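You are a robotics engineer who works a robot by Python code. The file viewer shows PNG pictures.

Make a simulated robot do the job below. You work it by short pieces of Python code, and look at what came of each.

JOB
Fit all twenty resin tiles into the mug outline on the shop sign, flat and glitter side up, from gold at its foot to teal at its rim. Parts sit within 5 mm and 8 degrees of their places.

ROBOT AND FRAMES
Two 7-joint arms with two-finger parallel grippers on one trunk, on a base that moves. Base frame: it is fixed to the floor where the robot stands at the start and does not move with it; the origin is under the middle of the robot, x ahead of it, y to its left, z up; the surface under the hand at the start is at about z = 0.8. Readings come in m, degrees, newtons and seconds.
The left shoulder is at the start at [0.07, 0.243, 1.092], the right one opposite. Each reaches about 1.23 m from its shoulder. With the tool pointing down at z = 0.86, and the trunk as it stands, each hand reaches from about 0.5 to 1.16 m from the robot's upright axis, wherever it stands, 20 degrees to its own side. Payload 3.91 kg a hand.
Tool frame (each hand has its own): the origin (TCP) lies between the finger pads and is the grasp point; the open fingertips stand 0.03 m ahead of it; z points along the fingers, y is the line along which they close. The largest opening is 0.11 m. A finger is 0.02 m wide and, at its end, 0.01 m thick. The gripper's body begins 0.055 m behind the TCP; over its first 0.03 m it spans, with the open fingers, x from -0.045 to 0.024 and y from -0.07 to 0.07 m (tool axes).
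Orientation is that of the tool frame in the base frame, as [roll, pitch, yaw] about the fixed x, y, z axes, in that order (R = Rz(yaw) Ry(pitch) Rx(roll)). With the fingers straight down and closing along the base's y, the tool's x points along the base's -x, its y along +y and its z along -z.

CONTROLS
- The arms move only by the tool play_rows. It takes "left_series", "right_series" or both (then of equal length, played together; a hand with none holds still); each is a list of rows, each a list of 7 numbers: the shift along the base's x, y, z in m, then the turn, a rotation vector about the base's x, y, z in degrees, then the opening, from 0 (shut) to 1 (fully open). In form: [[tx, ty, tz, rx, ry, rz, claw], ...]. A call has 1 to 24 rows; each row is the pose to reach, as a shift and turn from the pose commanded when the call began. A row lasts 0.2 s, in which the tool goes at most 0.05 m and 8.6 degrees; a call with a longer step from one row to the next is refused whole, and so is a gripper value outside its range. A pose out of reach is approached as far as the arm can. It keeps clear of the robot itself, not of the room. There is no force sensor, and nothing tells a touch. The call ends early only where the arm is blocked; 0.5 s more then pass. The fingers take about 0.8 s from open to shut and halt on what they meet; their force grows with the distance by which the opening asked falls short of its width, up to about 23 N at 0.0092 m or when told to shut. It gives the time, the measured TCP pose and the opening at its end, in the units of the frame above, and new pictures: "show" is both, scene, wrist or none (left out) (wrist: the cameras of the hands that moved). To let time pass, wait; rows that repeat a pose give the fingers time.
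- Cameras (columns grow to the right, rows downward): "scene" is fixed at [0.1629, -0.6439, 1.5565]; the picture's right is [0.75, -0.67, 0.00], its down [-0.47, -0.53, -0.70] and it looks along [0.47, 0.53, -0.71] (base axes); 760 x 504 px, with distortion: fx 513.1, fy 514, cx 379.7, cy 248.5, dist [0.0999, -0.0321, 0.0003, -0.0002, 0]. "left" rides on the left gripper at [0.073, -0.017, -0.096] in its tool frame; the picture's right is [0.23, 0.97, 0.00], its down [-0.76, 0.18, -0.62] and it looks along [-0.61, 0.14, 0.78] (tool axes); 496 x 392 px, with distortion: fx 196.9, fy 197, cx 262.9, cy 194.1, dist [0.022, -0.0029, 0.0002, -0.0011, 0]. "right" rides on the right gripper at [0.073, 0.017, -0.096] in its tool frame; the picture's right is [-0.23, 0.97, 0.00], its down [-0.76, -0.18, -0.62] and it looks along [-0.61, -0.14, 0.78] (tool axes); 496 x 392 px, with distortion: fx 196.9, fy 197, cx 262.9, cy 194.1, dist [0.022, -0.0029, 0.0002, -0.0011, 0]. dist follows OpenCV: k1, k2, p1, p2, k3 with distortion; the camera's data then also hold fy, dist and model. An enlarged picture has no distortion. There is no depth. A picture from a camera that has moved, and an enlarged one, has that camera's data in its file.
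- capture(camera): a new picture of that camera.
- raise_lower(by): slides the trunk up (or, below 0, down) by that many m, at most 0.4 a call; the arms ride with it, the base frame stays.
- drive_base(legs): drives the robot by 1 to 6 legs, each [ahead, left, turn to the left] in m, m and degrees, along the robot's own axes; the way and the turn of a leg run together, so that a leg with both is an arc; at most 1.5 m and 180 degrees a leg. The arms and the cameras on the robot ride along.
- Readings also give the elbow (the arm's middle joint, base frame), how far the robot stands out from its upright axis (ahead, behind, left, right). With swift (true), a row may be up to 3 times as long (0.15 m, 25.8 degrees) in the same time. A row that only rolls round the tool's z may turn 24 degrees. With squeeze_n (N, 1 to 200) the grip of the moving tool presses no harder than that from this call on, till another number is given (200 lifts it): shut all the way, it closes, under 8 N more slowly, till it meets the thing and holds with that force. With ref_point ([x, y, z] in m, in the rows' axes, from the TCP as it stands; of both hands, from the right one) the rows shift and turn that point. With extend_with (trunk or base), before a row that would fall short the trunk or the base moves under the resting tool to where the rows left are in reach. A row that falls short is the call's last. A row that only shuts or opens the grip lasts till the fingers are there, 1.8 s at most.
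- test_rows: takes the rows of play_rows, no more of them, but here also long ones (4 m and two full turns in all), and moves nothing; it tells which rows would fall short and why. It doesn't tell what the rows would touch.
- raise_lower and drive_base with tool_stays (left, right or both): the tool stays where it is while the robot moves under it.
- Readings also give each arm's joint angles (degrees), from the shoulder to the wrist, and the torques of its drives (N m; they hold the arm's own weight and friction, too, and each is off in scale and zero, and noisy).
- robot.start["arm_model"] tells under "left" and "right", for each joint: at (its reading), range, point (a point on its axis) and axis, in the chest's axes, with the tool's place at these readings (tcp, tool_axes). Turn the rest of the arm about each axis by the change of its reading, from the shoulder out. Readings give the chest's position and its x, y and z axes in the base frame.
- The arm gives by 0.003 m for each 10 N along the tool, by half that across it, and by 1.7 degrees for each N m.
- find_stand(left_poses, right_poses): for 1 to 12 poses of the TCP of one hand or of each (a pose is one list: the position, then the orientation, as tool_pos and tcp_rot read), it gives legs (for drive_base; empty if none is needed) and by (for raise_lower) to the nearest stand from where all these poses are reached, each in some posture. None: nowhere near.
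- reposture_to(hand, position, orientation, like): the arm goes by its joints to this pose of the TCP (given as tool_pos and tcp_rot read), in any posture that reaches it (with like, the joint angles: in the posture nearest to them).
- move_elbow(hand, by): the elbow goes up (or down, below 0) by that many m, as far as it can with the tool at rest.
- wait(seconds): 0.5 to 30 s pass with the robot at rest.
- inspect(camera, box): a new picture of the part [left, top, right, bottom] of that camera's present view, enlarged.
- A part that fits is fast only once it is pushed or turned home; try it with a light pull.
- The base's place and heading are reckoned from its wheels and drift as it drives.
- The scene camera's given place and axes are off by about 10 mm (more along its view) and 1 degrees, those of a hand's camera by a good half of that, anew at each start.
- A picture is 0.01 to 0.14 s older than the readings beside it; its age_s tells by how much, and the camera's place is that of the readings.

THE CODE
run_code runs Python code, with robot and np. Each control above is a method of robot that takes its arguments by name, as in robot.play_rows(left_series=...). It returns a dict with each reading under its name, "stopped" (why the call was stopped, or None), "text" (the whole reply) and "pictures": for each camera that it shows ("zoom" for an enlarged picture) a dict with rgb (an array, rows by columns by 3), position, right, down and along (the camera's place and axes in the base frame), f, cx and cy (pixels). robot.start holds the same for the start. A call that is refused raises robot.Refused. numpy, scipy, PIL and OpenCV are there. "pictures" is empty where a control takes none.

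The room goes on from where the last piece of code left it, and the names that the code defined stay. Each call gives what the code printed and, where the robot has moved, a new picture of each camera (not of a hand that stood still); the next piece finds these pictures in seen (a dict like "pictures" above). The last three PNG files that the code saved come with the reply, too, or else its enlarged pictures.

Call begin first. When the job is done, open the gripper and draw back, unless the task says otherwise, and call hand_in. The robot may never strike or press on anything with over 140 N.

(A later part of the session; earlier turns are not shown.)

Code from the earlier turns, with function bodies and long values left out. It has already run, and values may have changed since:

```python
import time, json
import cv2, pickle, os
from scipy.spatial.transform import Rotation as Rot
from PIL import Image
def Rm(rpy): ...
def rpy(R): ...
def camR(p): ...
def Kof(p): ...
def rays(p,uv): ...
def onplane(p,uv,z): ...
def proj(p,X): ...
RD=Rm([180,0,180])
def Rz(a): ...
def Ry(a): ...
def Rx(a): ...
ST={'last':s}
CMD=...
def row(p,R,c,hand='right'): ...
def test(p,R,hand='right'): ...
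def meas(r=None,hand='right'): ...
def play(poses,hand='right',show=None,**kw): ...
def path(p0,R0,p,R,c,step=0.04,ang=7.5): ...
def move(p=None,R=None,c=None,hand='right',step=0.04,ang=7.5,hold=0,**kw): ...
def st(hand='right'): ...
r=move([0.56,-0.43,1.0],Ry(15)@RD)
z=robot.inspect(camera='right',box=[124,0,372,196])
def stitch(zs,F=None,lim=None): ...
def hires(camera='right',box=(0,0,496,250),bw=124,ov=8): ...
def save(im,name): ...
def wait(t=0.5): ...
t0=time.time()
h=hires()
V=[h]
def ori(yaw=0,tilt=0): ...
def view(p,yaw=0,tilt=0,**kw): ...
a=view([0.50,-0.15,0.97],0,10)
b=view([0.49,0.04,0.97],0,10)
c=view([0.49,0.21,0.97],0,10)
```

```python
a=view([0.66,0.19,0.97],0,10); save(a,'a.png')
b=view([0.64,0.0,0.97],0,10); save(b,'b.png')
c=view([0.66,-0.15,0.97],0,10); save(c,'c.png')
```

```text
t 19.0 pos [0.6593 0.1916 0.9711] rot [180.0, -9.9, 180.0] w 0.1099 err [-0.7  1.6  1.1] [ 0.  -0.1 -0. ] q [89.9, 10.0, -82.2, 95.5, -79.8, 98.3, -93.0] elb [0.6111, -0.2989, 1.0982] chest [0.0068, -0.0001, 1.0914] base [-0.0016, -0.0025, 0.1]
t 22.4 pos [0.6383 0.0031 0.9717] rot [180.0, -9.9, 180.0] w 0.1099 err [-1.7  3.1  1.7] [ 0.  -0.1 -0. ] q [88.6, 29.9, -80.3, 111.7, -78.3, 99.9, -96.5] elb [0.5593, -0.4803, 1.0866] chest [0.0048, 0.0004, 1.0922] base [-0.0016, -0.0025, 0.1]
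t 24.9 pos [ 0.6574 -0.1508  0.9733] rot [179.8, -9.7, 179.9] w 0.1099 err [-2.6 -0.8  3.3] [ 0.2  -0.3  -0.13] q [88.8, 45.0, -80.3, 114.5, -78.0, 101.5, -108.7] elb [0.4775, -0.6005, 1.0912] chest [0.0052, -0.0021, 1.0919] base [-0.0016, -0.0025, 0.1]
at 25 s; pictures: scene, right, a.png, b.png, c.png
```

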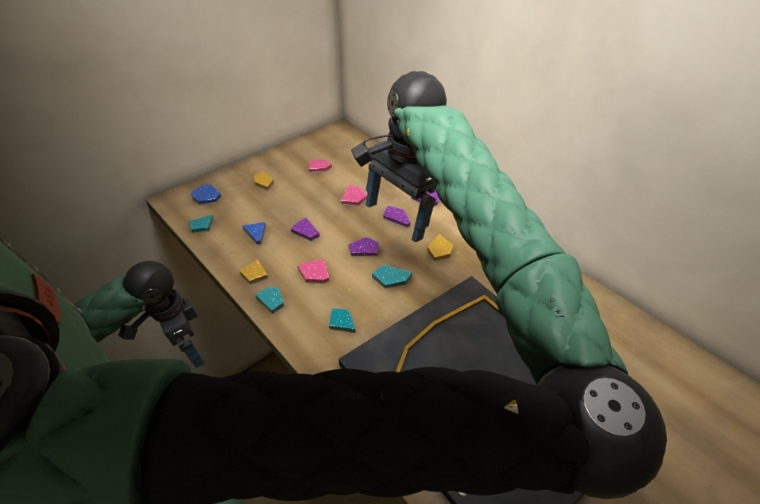

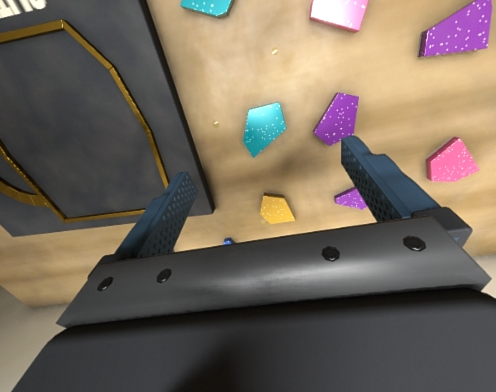

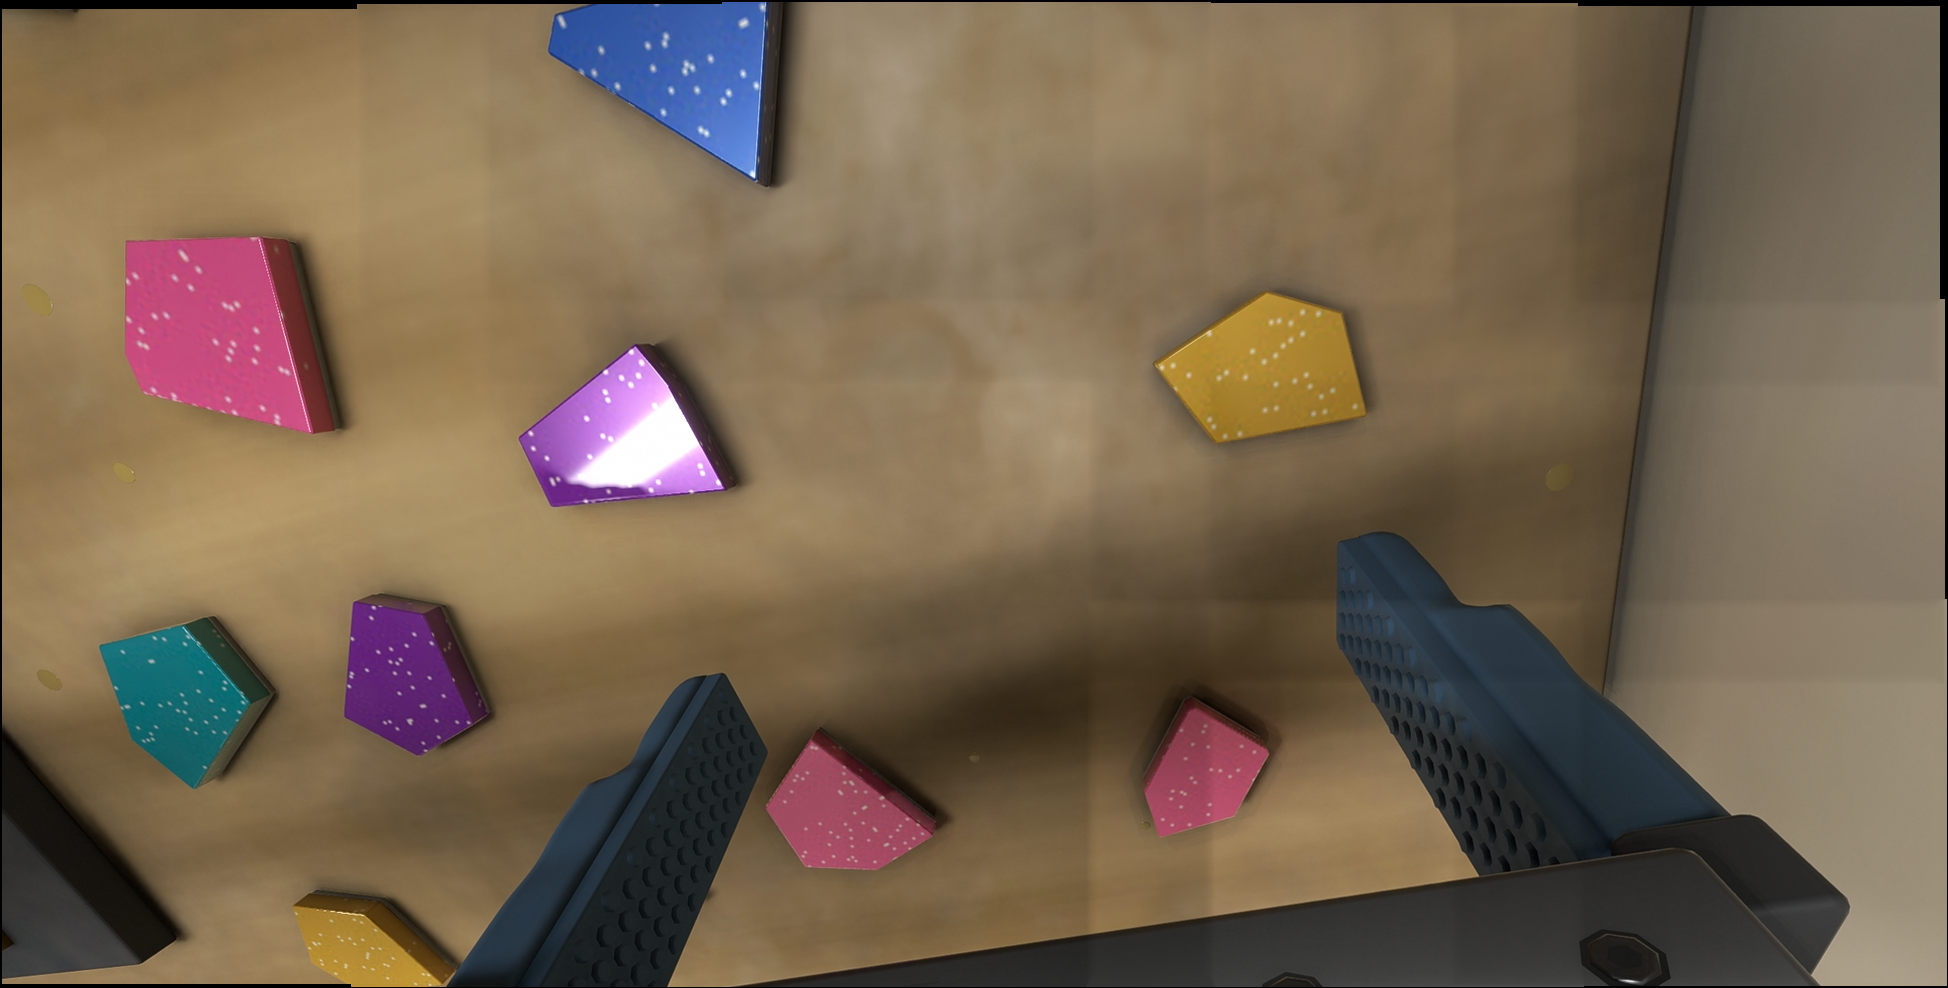

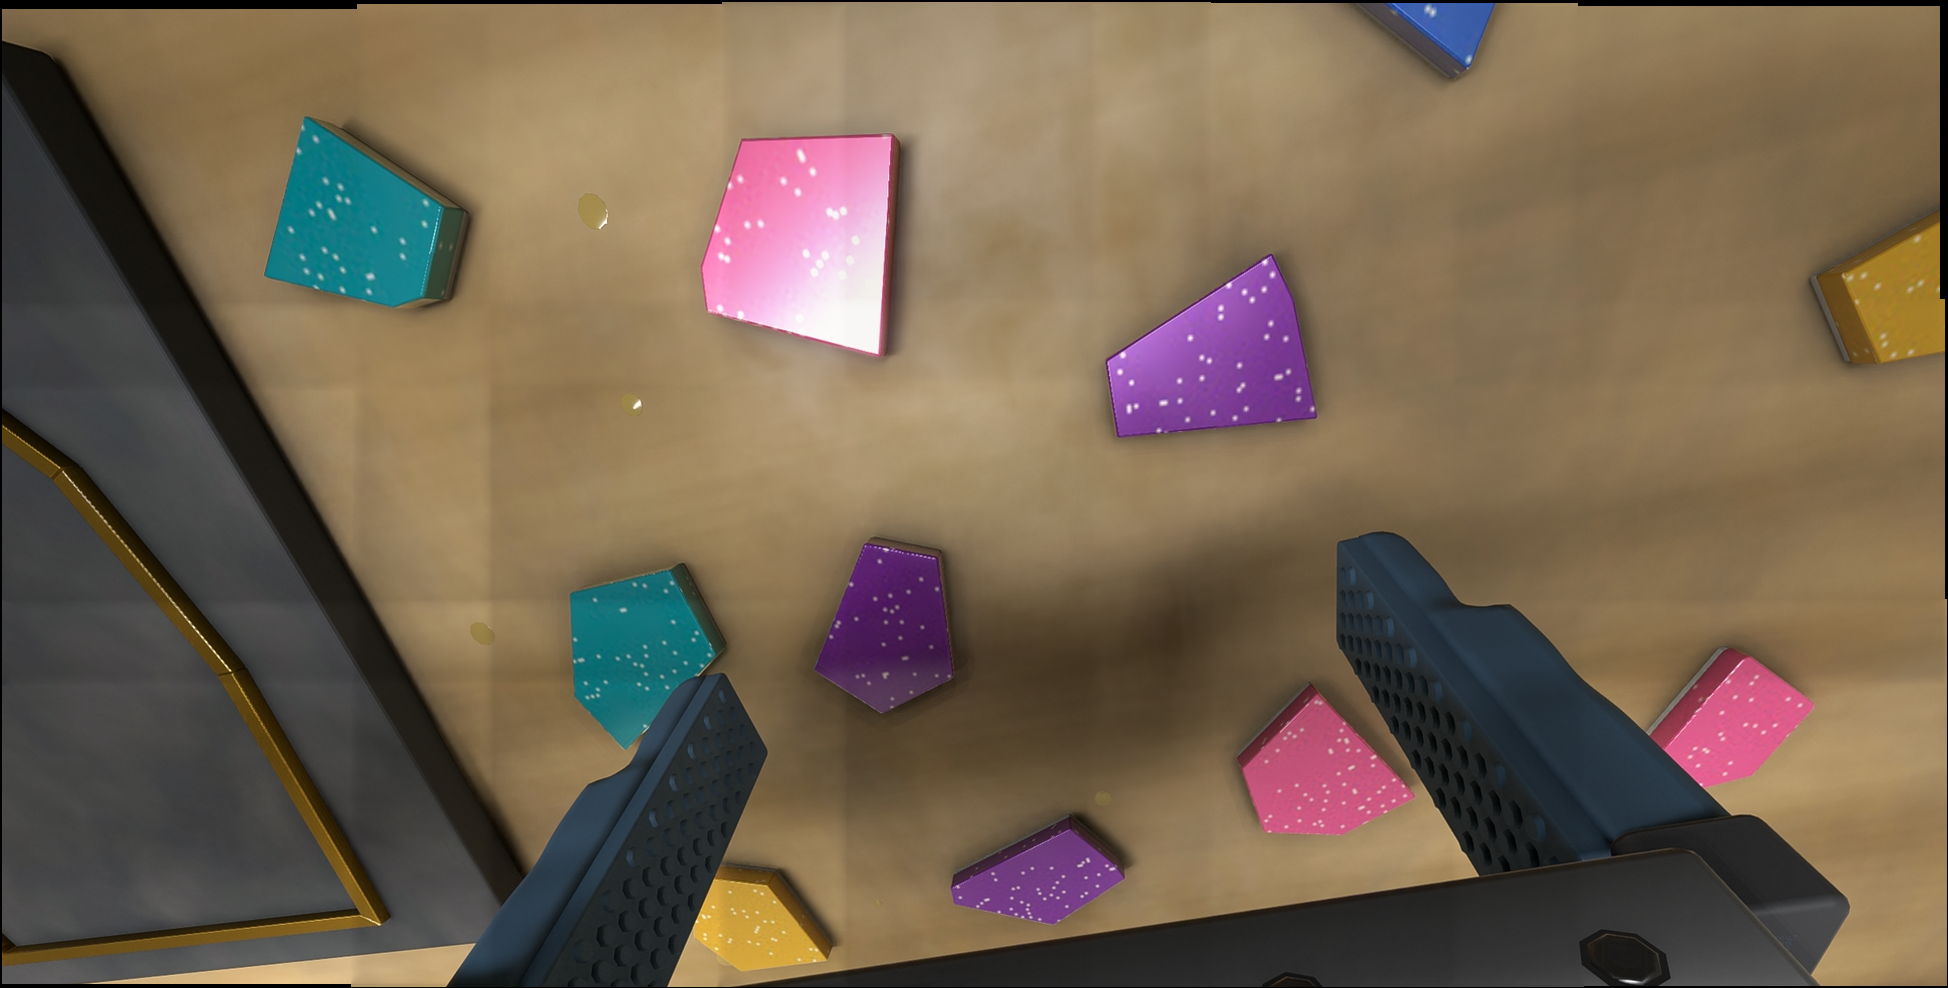

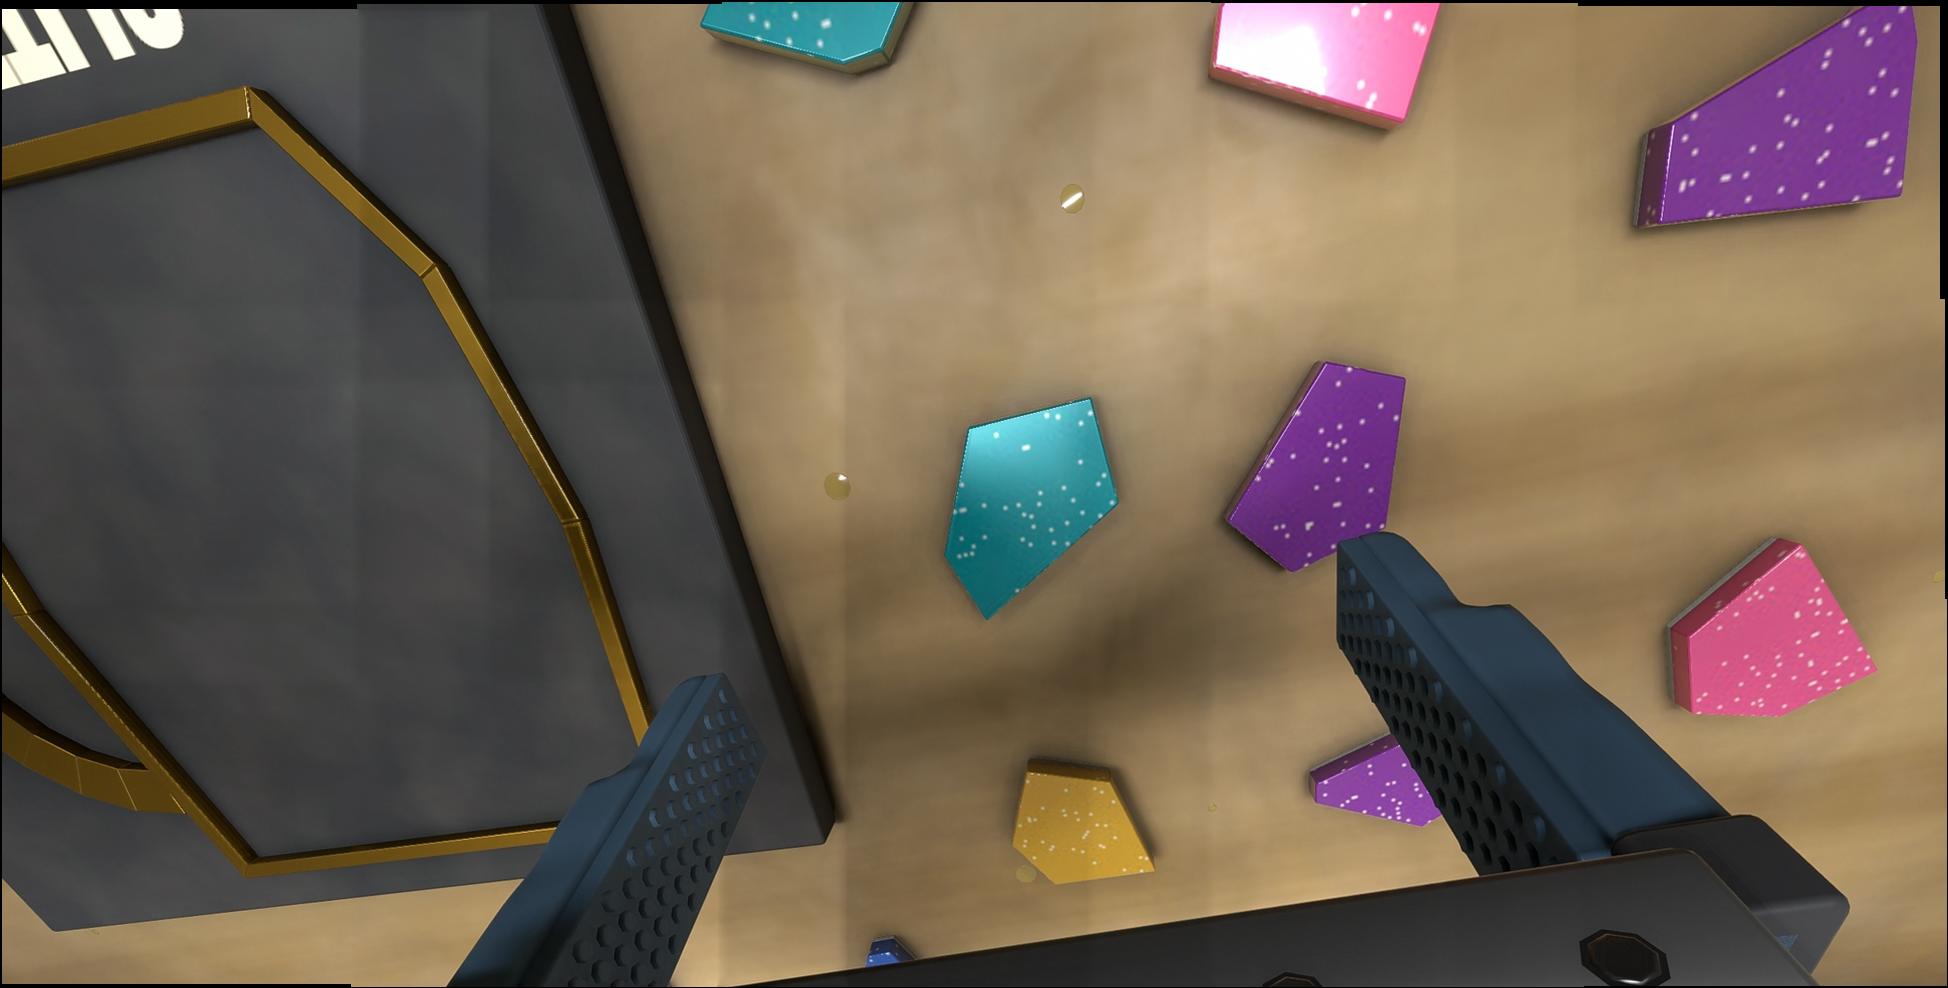

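```python
def small(o,k=0.4): return cv2.resize(o['rgb'],None,fx=k,fy=k,interpolation=cv2.INTER_AREA)
n0=len(V)
view([0.79,0.15,0.97],0,0)
view([0.79,-0.04,0.97],0,0)
view([0.79,-0.2,0.97],0,0)
view([0.78,-0.36,0.97],0,0)
ims=[small(o) for o in V[n0:]]
save(np.vstack([np.hstack(ims[:2]),np.hstack(ims[2:])]),'a.png')
```

```text
t 28.8 pos [0.7868 0.1521 0.9714] rot [-179.9, -0.1, 179.9] w 0.1099 err [-3.2  2.1  1.4] [-0.1  0.1 -0.1] q [91.0, 11.5, -83.2, 85.3, -89.9, 97.0, -106.0] elb [0.6086, -0.3143, 1.1053] chest [0.0071, 0.0008, 1.0908] base [-0.0016, -0.0025, 0.1]
t 32.2 pos [ 0.7864 -0.0386  0.9721] rot [-179.9, -0.1, 179.9] w 0.1099 err [-3.6  1.4  2.1] [-0.1  0.1 -0.1] q [91.1, 30.0, -83.3, 97.4, -88.4, 97.0, -112.4] elb [0.5559, -0.48, 1.1037] chest [0.0066, -0.0012, 1.0915] base [-0.0016, -0.0025, 0.1]
t 34.6 pos [ 0.7884 -0.1977  0.9717] rot [180.0, 0.0, 179.9] w 0.1099 err [-1.6  2.3  1.7] [ 0.  -0.  -0.1] q [90.0, 44.1, -81.9, 101.4, -88.7, 98.0, -122.5] elb [0.4841, -0.5915, 1.0963] chest [0.006, -0.0021, 1.0913] base [-0.0016, -0.0025, 0.1]
t 37.2 pos [ 0.7773 -0.3599  0.9706] rot [180.0, 0.0, 179.9] w 0.1099 err [-2.7  0.1  0.6] [ 0.  -0.  -0.1] q [88.8, 57.2, -80.6, 101.8, -89.2, 98.3, -135.3] elb [0.3927, -0.6779, 1.0936] chest [0.0059, -0.003, 1.0932] base [-0.0016, -0.0025, 0.1]
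at 37 s; pictures: scene, right, a.png
```

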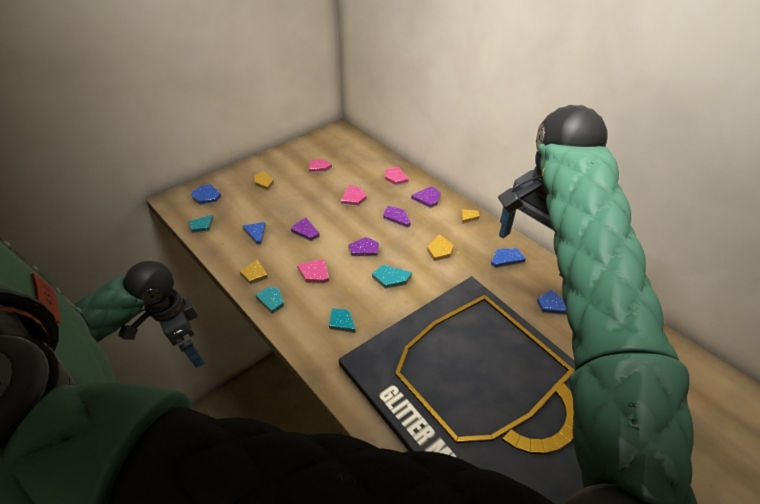

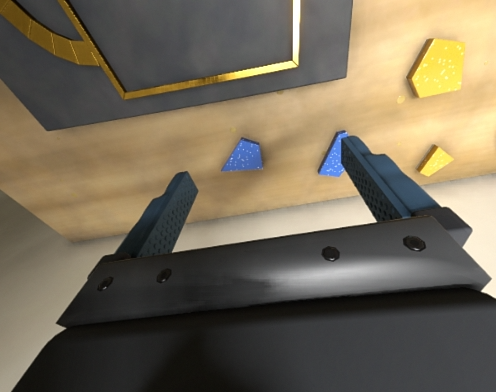

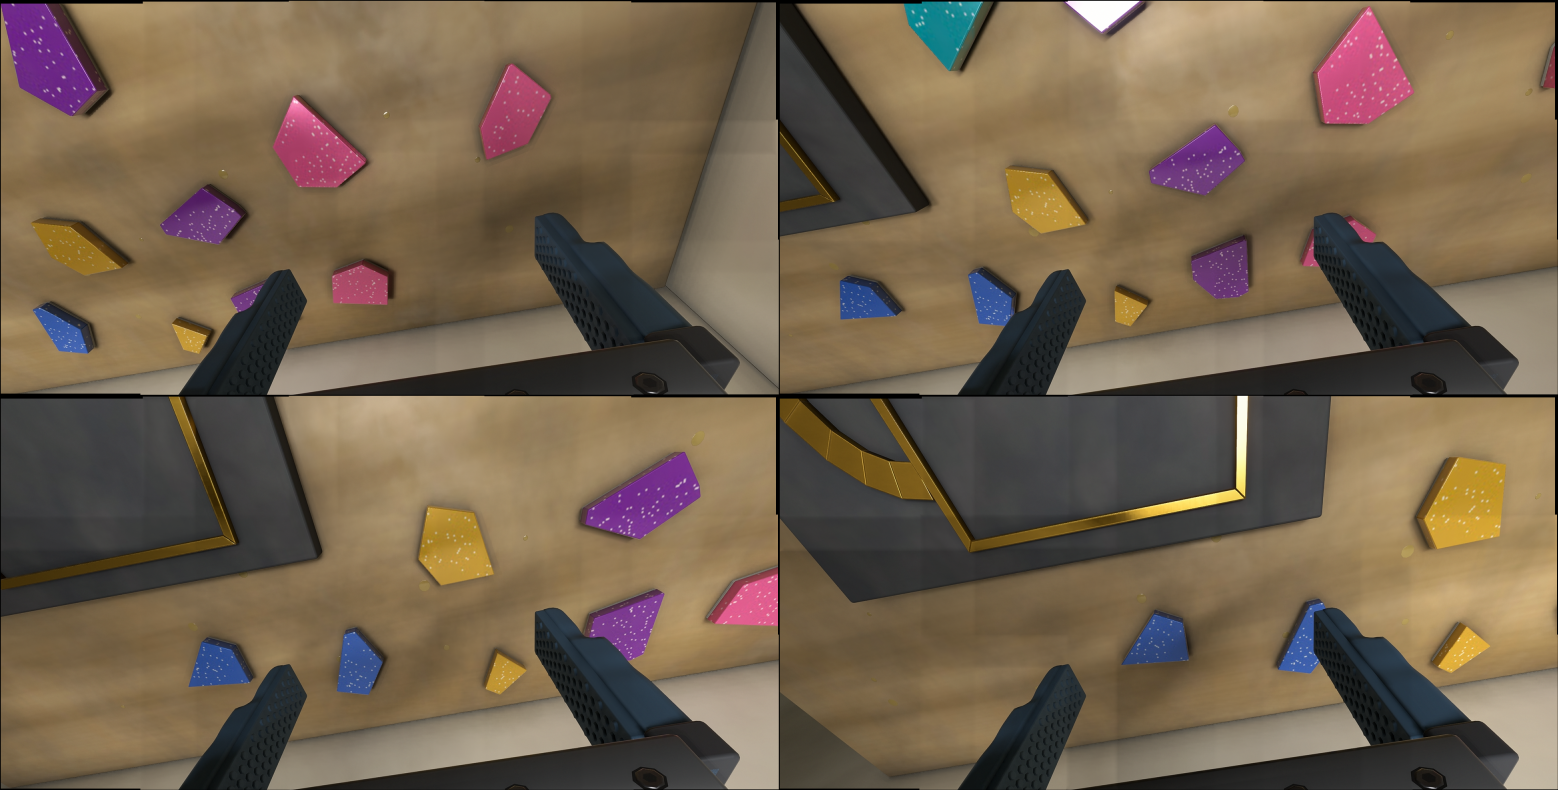

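```python
o=V[-1]
print(onplane(o,[(100*2.5,(775-395)*2.5),(770*2.5,(660-395)*2.5)],0.80))
n0=len(V)
view([0.79,-0.33,0.97],-90,10)
view([0.79,-0.08,0.97],-90,10)
view([0.78,0.12,0.97],-90,10)
view([0.74,0.0,0.97],-180,0)
view([0.74,-0.2,0.97],-180,0)
view([0.62,-0.42,0.99],-180,0)
ims=[small(o,0.33) for o in V[n0:]]
save(np.vstack([np.hstack(ims[:2]),np.hstack(ims[2:4]),np.hstack(ims[4:])]),'a.png')
```

```text
[[ 0.9395 -0.8213  0.8   ]
 [ 0.9417 -0.0368  0.8   ]]
t 41.6 pos [ 0.7872 -0.3292  0.9715] rot [-179.9, -9.9, 90.1] w 0.1099 err [-2.8  0.8  1.5] [-0.1   0.1   0.12] q [89.1, 56.5, -80.8, 100.1, -82.0, 91.5, -45.9] elb [0.3999, -0.673, 1.0908] chest [0.0049, -0.0035, 1.0887] base [-0.0016, -0.0025, 0.1]
t 45.1 pos [ 0.7881 -0.0797  0.9707] rot [-180.0, -10.0, 90.2] w 0.1099 err [-1.9  0.3  0.7] [0.  0.  0.2] q [89.5, 36.5, -81.9, 99.7, -84.8, 88.8, -26.7] elb [0.5268, -0.534, 1.0936] chest [0.0065, -0.0016, 1.0934] base [-0.0016, -0.0025, 0.1]
t 48.6 pos [0.7791 0.1219 0.9704] rot [-180.0, -10.0, 90.2] w 0.1099 err [-0.9  1.9  0.4] [0.  0.  0.2] q [91.1, 18.1, -83.5, 91.4, -86.2, 87.2, -16.6] elb [0.5949, -0.3771, 1.1022] chest [0.0068, 0.0011, 1.0877] base [-0.0016, -0.0025, 0.1]
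t 53.6 pos [0.7371 0.0025 0.9704] rot [-179.8, 0.2, -0.2] w 0.1099 err [-2.9  2.5  0.4] [ 0.2  0.2 -0.2] q [94.2, 28.5, -87.2, 102.6, -85.5, 93.6, 74.5] elb [0.5634, -0.4674, 1.1315] chest [0.0069, -0.0006, 1.0919] base [-0.0016, -0.0025, 0.1]
t 56.7 pos [ 0.7377 -0.2001  0.9714] rot [-179.8, 0.2, -0.2] w 0.1099 err [-2.3 -0.1  1.4] [ 0.2  0.2 -0.2] q [94.9, 47.6, -88.0, 108.6, -85.1, 94.1, 61.4] elb [0.4621, -0.6167, 1.1254] chest [0.0062, -0.0018, 1.0903] base [-0.0016, -0.0025, 0.1]
t 59.9 pos [ 0.6168 -0.4196  0.9909] rot [-179.8, 0.2, -0.2] w 0.1099 err [-3.2  0.4  0.9] [ 0.2  0.2 -0.2] q [95.2, 74.3, -84.8, 121.1, -83.5, 98.0, 47.4] elb [0.2495, -0.752, 1.1139] chest [0.0037, -0.0029, 1.0921] base [-0.0016, -0.0025, 0.1]
at 60 s; pictures: scene, right, a.png
```

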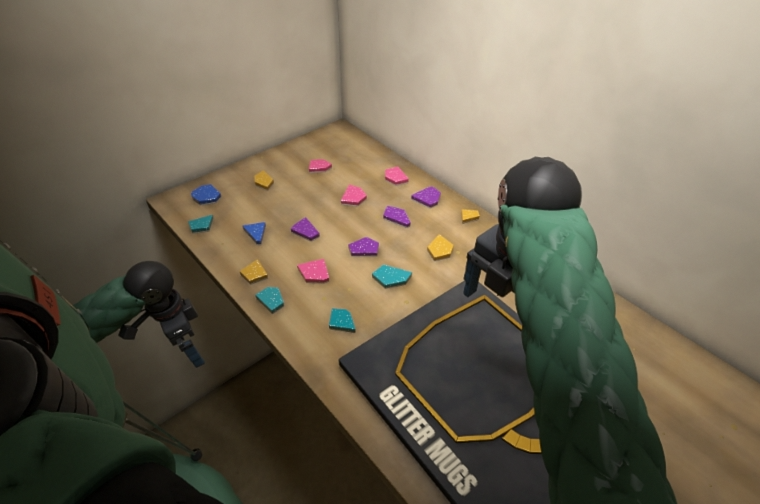

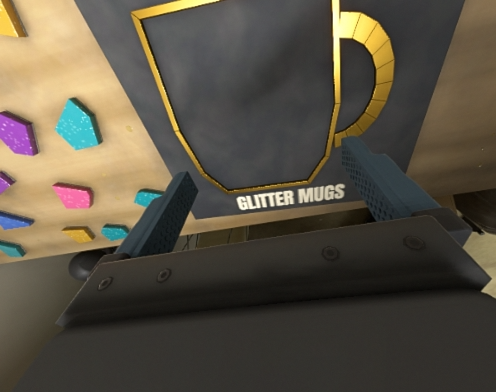

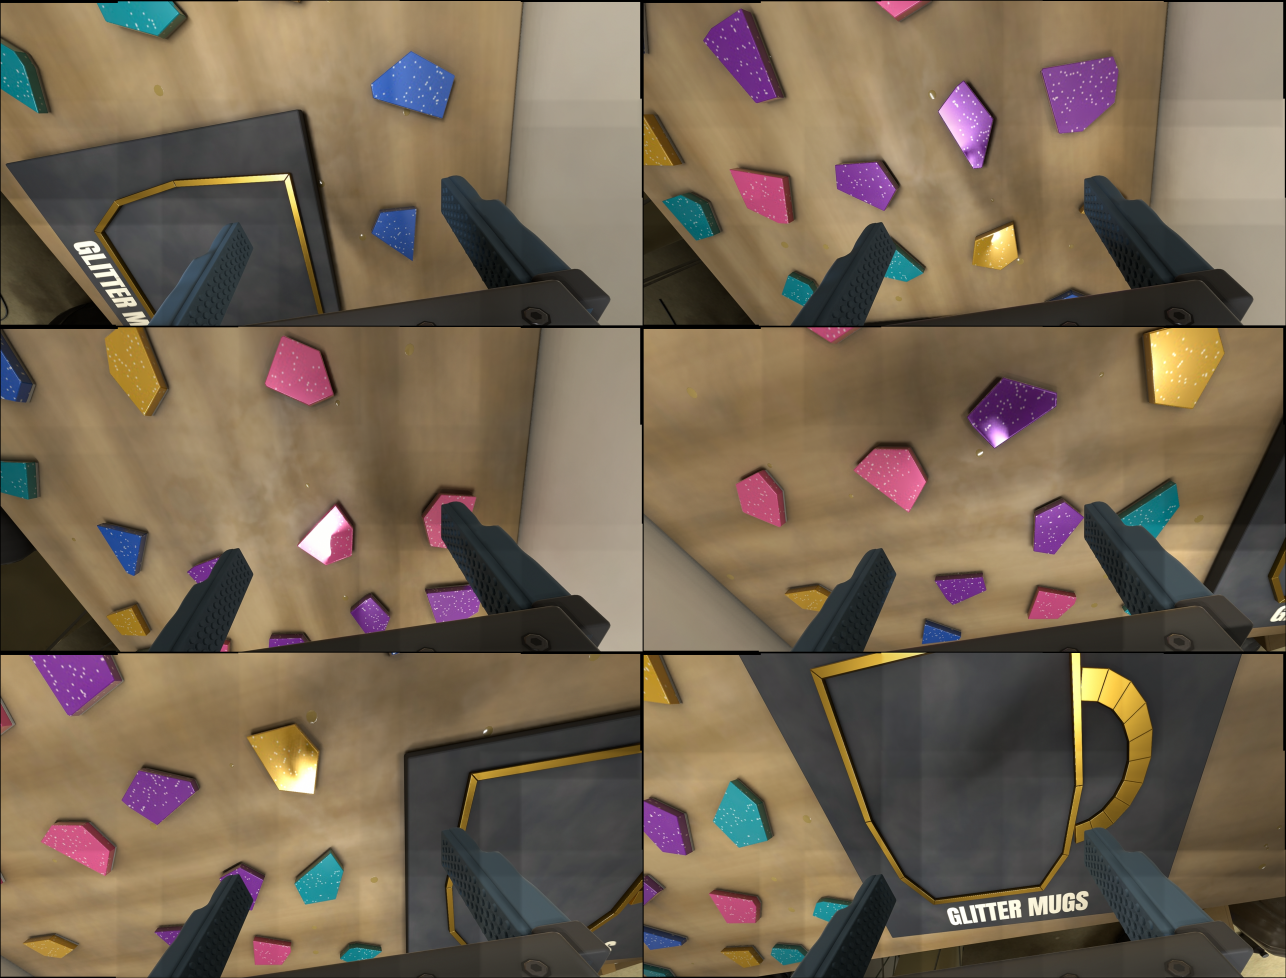

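```python
n0=len(V)
view([0.60,-0.43,0.98],-270,8)
view([0.79,-0.14,0.96],-270,10)
view([0.79,0.07,0.96],-270,10)
view([0.52,0.0,0.98],-270,10)
view([0.50,0.15,0.99],-180,10)
view([0.52,-0.1,0.99],-180,10)
view([0.60,-0.40,0.98],-90,8)
view([0.58,-0.41,0.97],0,5)
ims=[small(o,0.25) for o in V[n0:]]
ims+=[ims[0]*0]
save(np.vstack([np.hstack(ims[:3]),np.hstack(ims[3:6]),np.hstack(ims[6:])]),'a.png')
pickle.dump(V,open('V.pkl','wb'))
```

```text
t 64.7 pos [ 0.5977 -0.429   0.9822] rot [-179.9, -7.9, -89.9] w 0.1099 err [-2.3  1.   2.2] [ 0.1  -0.1   0.11] q [98.2, 74.8, -89.2, 124.4, -88.8, 101.9, 139.0] elb [0.2468, -0.7556, 1.117] chest [0.0036, -0.0029, 1.0917] base [-0.0016, -0.0025, 0.1]
t 68.2 pos [ 0.787  -0.1388  0.962 ] rot [179.9, -9.6, -90.3] w 0.1099 err [-3.   1.2  2. ] [ 0.4   0.1  -0.32] q [95.2, 36.6, -90.1, 99.9, -90.0, 100.7, 153.0] elb [0.5234, -0.5367, 1.1313] chest [0.0062, -0.001, 1.0891] base [-0.0016, -0.0025, 0.1]
t 71.6 pos [0.7869 0.0711 0.9628] rot [179.9, -9.7, -90.1] w 0.1099 err [-3.1  1.1  2.8] [ 0.3   0.1  -0.12] q [94.4, 16.7, -89.0, 89.2, -88.9, 101.5, 162.5] elb [0.5977, -0.3604, 1.1304] chest [0.0057, 0.0003, 1.0897] base [-0.0016, -0.0025, 0.1]
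t 75.4 pos [0.5165 0.0025 0.9802] rot [180.0, -10.0, -89.7] w 0.1099 err [-3.5  2.5  0.2] [-0.   0.   0.3] q [140.5, 13.9, -129.6, 127.5, -56.4, 58.3, 172.7] elb [0.4283, -0.3469, 1.4857] chest [0.0055, 0.0009, 1.0912] base [-0.0016, -0.0025, 0.1]
t 80.3 pos [0.4975 0.152  0.9918] rot [179.8, -9.8, 0.0] w 0.1099 err [-2.5  2.   1.8] [-0.2   0.2  -0.03] q [129.0, 8.3, -111.7, 123.1, -72.7, 61.6, 104.8] elb [0.4988, -0.2876, 1.422] chest [0.0048, 0.0011, 1.0904] base [-0.0016, -0.0025, 0.1]
t 84.1 pos [ 0.5167 -0.0995  0.993 ] rot [179.9, -9.8, 0.0] w 0.1099 err [-3.3  0.5  3. ] [-0.1   0.2  -0.02] q [134.1, 37.6, -123.5, 138.0, -79.1, 63.7, 90.0] elb [0.4032, -0.5485, 1.3886] chest [0.005, -0.0019, 1.0903] base [-0.0016, -0.0025, 0.1]
t 89.1 pos [ 0.5974 -0.3971  0.982 ] rot [-179.8, -7.8, 89.9] w 0.1099 err [-2.6  2.9  2. ] [-0.2   0.2  -0.07] q [129.3, 74.1, -124.4, 123.4, -74.2, 82.1, -44.4] elb [0.2223, -0.7551, 1.1888] chest [0.0042, -0.0038, 1.0911] base [-0.0016, -0.0025, 0.1]
t 93.3 pos [ 0.577  -0.4082  0.9723] rot [179.9, -4.9, -179.8] w 0.1099 err [-3.   1.8  2.3] [ 0.1  -0.1   0.19] q [124.9, 73.7, -120.6, 124.7, -77.1, 90.6, -131.9] elb [0.2307, -0.7533, 1.1803] chest [0.0045, -0.0028, 1.0912] base [-0.0016, -0.0025, 0.1]
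at 93 s; pictures: scene, right, a.png
```

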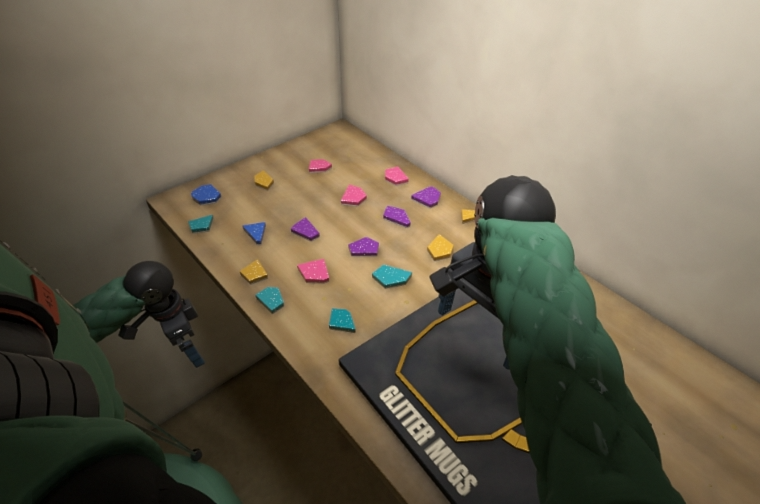

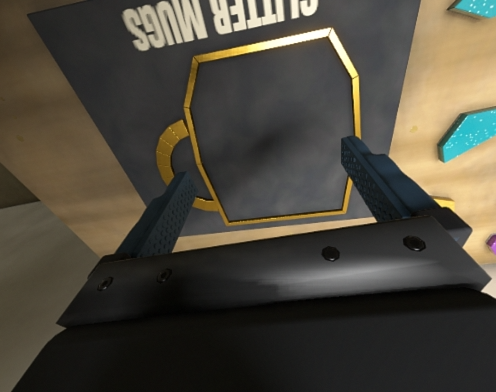

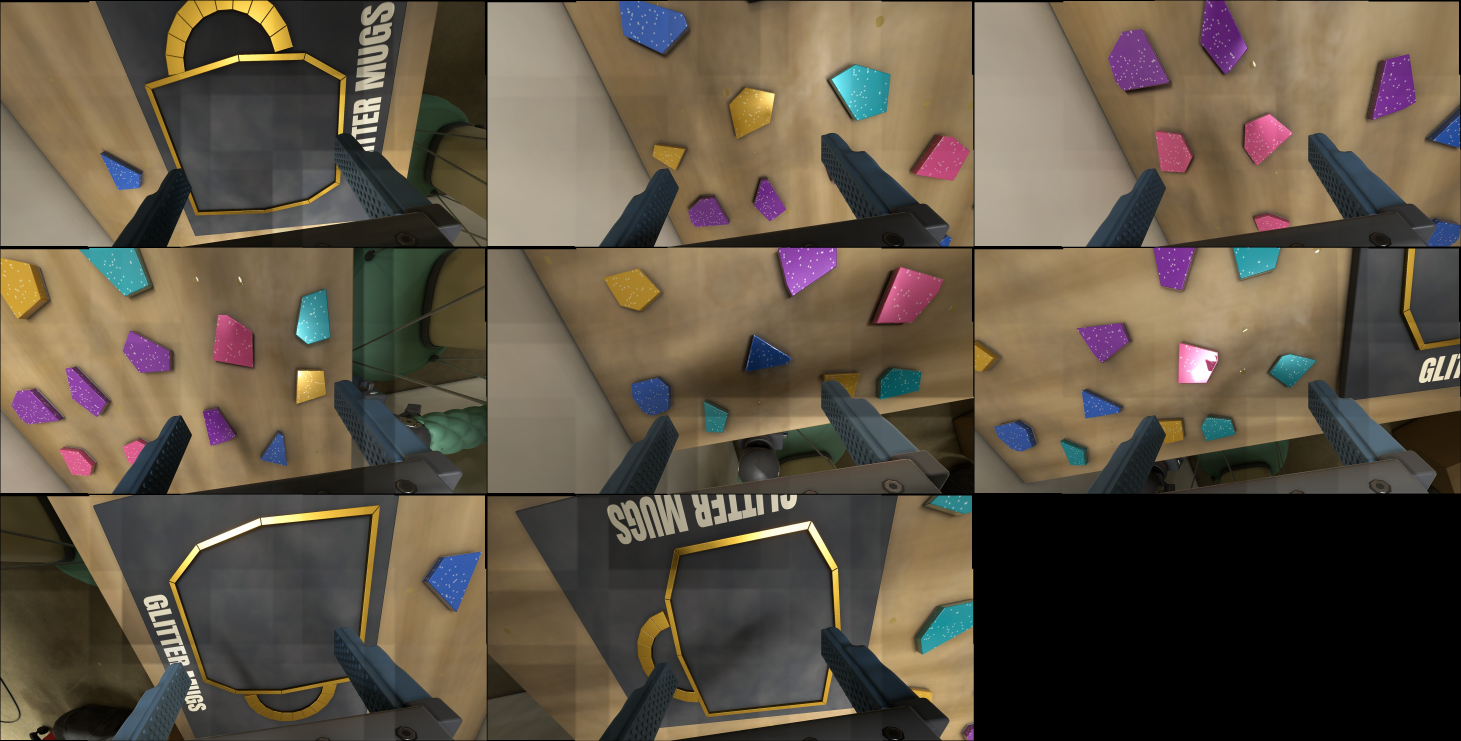

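```python
from scipy import ndimage as ndi
from scipy.spatial import cKDTree
T0={'B1':(0.48,0.303),'G1':(0.604,0.263),'P1':(0.736,0.22),'P2':(0.849,0.067),'P3':(0.725,0.078),'U1':(0.8465,-0.036),'U2':(0.751,-0.038),'T1':(0.423,0.219),'B2':(0.494,0.123),'U3':(0.578,0.061),'U4':(0.637,-0.064),'G2':(0.753,-0.168),'G3':(0.87,-0.144),'B3':(0.83,-0.279),'G4':(0.433,0.0285),'P4':(0.52,-0.05),'T2':(0.624,-0.16),'T3':(0.417,-0.052),'T4':(0.485,-0.178),'B4':(0.80,-0.41)}
T0={k:np.array(v)+[0.015,0.008] for k,v in T0.items()}
gm=np.ones(V[0]['rgb'].shape[:2],np.uint8)
cv2.fillPoly(gm,[np.array([(440,988),(580,780),(620,765),(672,680),(725,666),(775,750),(672,988)])],0)
cv2.fillPoly(gm,[np.array([(1330,535),(1400,525),(1470,596),(1515,598),(1610,695),(1735,808),(1770,812),(1856,900),(1830,988),(680,988),(1470,870),(1330,650)])],0)
for o in V: o['mask']=(gm>0)&ndi.binary_erosion(o['valid'],iterations=3)
def pproj(o,X):
    c=(np.asarray(X,float)-o['position'])@camR(o)
    return np.stack([o['f']*c[...,0]/c[...,2]+o['cx'],o['f']*c[...,1]/c[...,2]+o['cy']],-1)
# ortho picture: columns = -y, rows = -x (as seen from the robot)
def ortho(o,ctr,z,half=0.055,res=0.00015,halfy=None):
    hy=halfy or half
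    n=int(round(2*half/res))+1; m=int(round(2*hy/res))+1
    xs=ctr[0]+half-np.arange(n)*res; ys=ctr[1]+hy-np.arange(m)*res
    X=np.stack([np.repeat(xs[:,None],m,1),np.repeat(ys[None,:],n,0),np.full((n,m),z)],-1)
    c=(X-o['position'])@camR(o)
    uv=pproj(o,X).astype(np.float32); uv[c[...,2]<0.01]=-100
    im=cv2.remap(o['rgb'],uv[...,0],uv[...,1],cv2.INTER_CUBIC)
    mk=cv2.remap(o.get('mask',o.get('valid')).astype(np.uint8),uv[...,0],uv[...,1],cv2.INTER_NEAREST)>0
    return dict(rgb=im,mask=mk,x0=xs[0],y0=ys[0],res=res,z=z)
def o2w(t,uv):
    uv=np.asarray(uv,float); return np.stack([t['x0']-uv[...,1]*t['res'],t['y0']-uv[...,0]*t['res']],-1)
def w2o(t,xy):
    xy=np.asarray(xy,float); return np.stack([(t['y0']-xy[...,1])/t['res'],(t['x0']-xy[...,0])/t['res']],-1)
def colmask(rgb,col):
    hsv=cv2.cvtColor(rgb,cv2.COLOR_RGB2HSV_FULL).astype(float); H=hsv[...,0]*360/256;S=hsv[...,1]/255
    if col=='G': return (H>33)&(H<58)&(S>0.56)
    if col=='P': return (H>315)&(H<355)&(S>0.25)
    if col=='U': return (H>265)&(H<312)&(S>0.25)
    if col=='B': return (H>208)&(H<250)&(S>0.35)&(hsv[...,2]>55)
    if col=='T': return (H>165)&(H<197)&(S>0.3)
CH={'G':2,'P':1,'U':1,'B':0,'T':0}
def dots(t,col,single=True):
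    rgb=t['rgb']; res=t['res']
    m=colmask(cv2.GaussianBlur(rgb,(0,0),1),col)&t['mask']
    k=int(0.0008/res)|1
    m=cv2.morphologyEx(m.astype(np.uint8),cv2.MORPH_OPEN,np.ones((k,k),np.uint8))
    lab,n=ndi.label(m)
    if n==0: return np.zeros((0,2)),m>0
    ar=ndi.sum(m,lab,range(1,n+1))
    hull=np.zeros_like(m)
    for i in ([np.argmax(ar)] if single else np.where(ar*res*res>3e-5)[0]):
        pts=np.argwhere(lab==i+1)[:,::-1].astype(np.int32)
        cv2.fillConvexPoly(hull,cv2.convexHull(pts),1)
    e=int(0.0010/res)*2+1
    inner=cv2.erode(hull&t['mask'],cv2.getStructuringElement(cv2.MORPH_ELLIPSE,(e,e)),borderValue=0)>0
    g=rgb[...,CH[col]].astype(np.float32)
    sg=0.00042/res
    G=cv2.GaussianBlur(g,(0,0),sg)
    gy,gx=np.gradient(G); gyy,gyx=np.gradient(gy); gxx=np.gradient(gx,axis=1)
    tr=gxx+gyy; lam=(tr+np.sqrt((gxx-gyy)**2+4*gyx**2))/2   # weaker curvature
    resp=-lam*sg*sg
    D=G-cv2.GaussianBlur(g,(0,0),sg*2)
    mx=(D==ndi.maximum_filter(D,size=int(0.0009/res)|1))&inner&(resp>2.2)&(D>4)
    out=[]
    for r,c in np.argwhere(mx):
        dx=(D[r,c-1]-D[r,c+1])/(2*(D[r,c-1]-2*D[r,c]+D[r,c+1])+1e-9); dy=(D[r-1,c]-D[r+1,c])/(2*(D[r-1,c]-2*D[r,c]+D[r+1,c])+1e-9)
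        out.append((c+dx,r+dy))
    return (o2w(t,np.array(out)) if out else np.zeros((0,2))),hull>0
OBS={}
t0=time.time()
for k,c in T0.items():
    OBS[k]=[]
    for i,o in enumerate(V):
        X=np.r_[c,0.81]; cc=(X-o['position'])@camR(o)
        if cc[2]<0.05: continue
        u=pproj(o,X)
        if not(0<u[0]<1948 and 0<u[1]<988): continue
        d=X-o['position']; L=np.linalg.norm(d)
        if -d[2]/L<0.62: continue
        t=ortho(o,c,0.81)
        D,hull=dots(t,k[0])
        if len(D)>=8:
            OBS[k].append(dict(v=i,xy=D,uv=pproj(o,np.c_[D,np.full(len(D),0.81)]),q=cc[2]/(-d[2]/L),t=t))
    print(k,[(a['v'],len(a['xy'])) for a in OBS[k]])
print(time.time()-t0)
ims=[]
for k in T0:
    a=max(OBS[k],key=lambda a:len(a['xy'])); im=a['t']['rgb'].copy()
    for p in w2o(a['t'],a['xy']): cv2.circle(im,tuple(int(round(v)) for v in p),9,(0,0,0),2)
    cv2.putText(im,k+' v%d'%a['v'],(10,50),0,1.6,(255,255,255),3)
    ims.append(cv2.resize(im,(300,300),interpolation=cv2.INTER_AREA))
save(np.vstack([np.hstack(ims[i:i+5]) for i in range(0,20,5)]),'a.png')
```

```text
B1 [(3, 34), (21, 42)]
G1 [(2, 25), (3, 39), (4, 33), (13, 40), (21, 38)]
P1 [(4, 25), (5, 35), (7, 30), (13, 26), (14, 37), (19, 39)]
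P2 [(7, 51), (9, 33), (13, 33), (19, 44)]
P3 [(4, 52), (5, 59), (6, 69), (7, 54), (8, 66), (13, 42), (14, 60), (15, 65), (19, 64), (20, 17)]
U1 [(7, 10), (8, 57), (9, 42), (12, 54), (13, 51), (15, 25), (18, 52), (19, 59)]
U2 [(5, 46), (6, 25), (7, 43), (8, 44), (9, 44), (12, 50), (13, 42), (14, 51), (15, 46), (18, 47), (19, 41), (20, 51)]
T1 [(2, 21), (3, 12), (21, 21)]
B2 [(2, 19), (3, 49), (13, 35), (20, 25), (21, 38), (22, 30)]
U3 [(1, 33), (2, 43), (3, 29), (4, 38), (5, 41), (6, 47), (12, 36), (13, 9), (14, 47), (19, 38), (20, 50), (21, 32), (22, 39)]
U4 [(1, 28), (2, 23), (4, 30), (5, 40), (6, 36), (7, 35), (12, 35), (14, 32), (15, 8), (20, 31), (22, 21)]
G2 [(5, 43), (6, 42), (8, 51), (9, 37), (10, 46), (12, 46), (14, 45), (15, 36), (18, 35), (20, 39)]
G3 [(8, 27), (9, 24), (10, 29), (18, 23)]
B3 [(8, 35), (9, 40), (10, 25), (11, 41), (18, 38)]
G4 [(1, 41), (3, 49), (20, 36), (21, 24), (22, 29)]
P4 [(1, 28), (2, 28), (3, 35), (4, 33), (5, 22), (12, 42), (14, 46), (18, 44), (20, 36), (21, 35), (22, 20)]
T2 [(0, 50), (1, 55), (2, 20), (5, 35), (6, 45), (12, 26), (14, 27), (15, 49), (16, 48), (18, 41), (20, 28), (22, 9), (24, 41)]
T3 [(1, 33), (2, 31), (3, 40), (20, 35), (21, 35), (22, 44)]
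T4 [(0, 25), (1, 36), (2, 29), (5, 35), (15, 31), (16, 16), (22, 42)]
B4 [(9, 39), (10, 39), (11, 37), (17, 38), (23, 45)]
28.414655923843384
at 93 s; pictures: a.png
```

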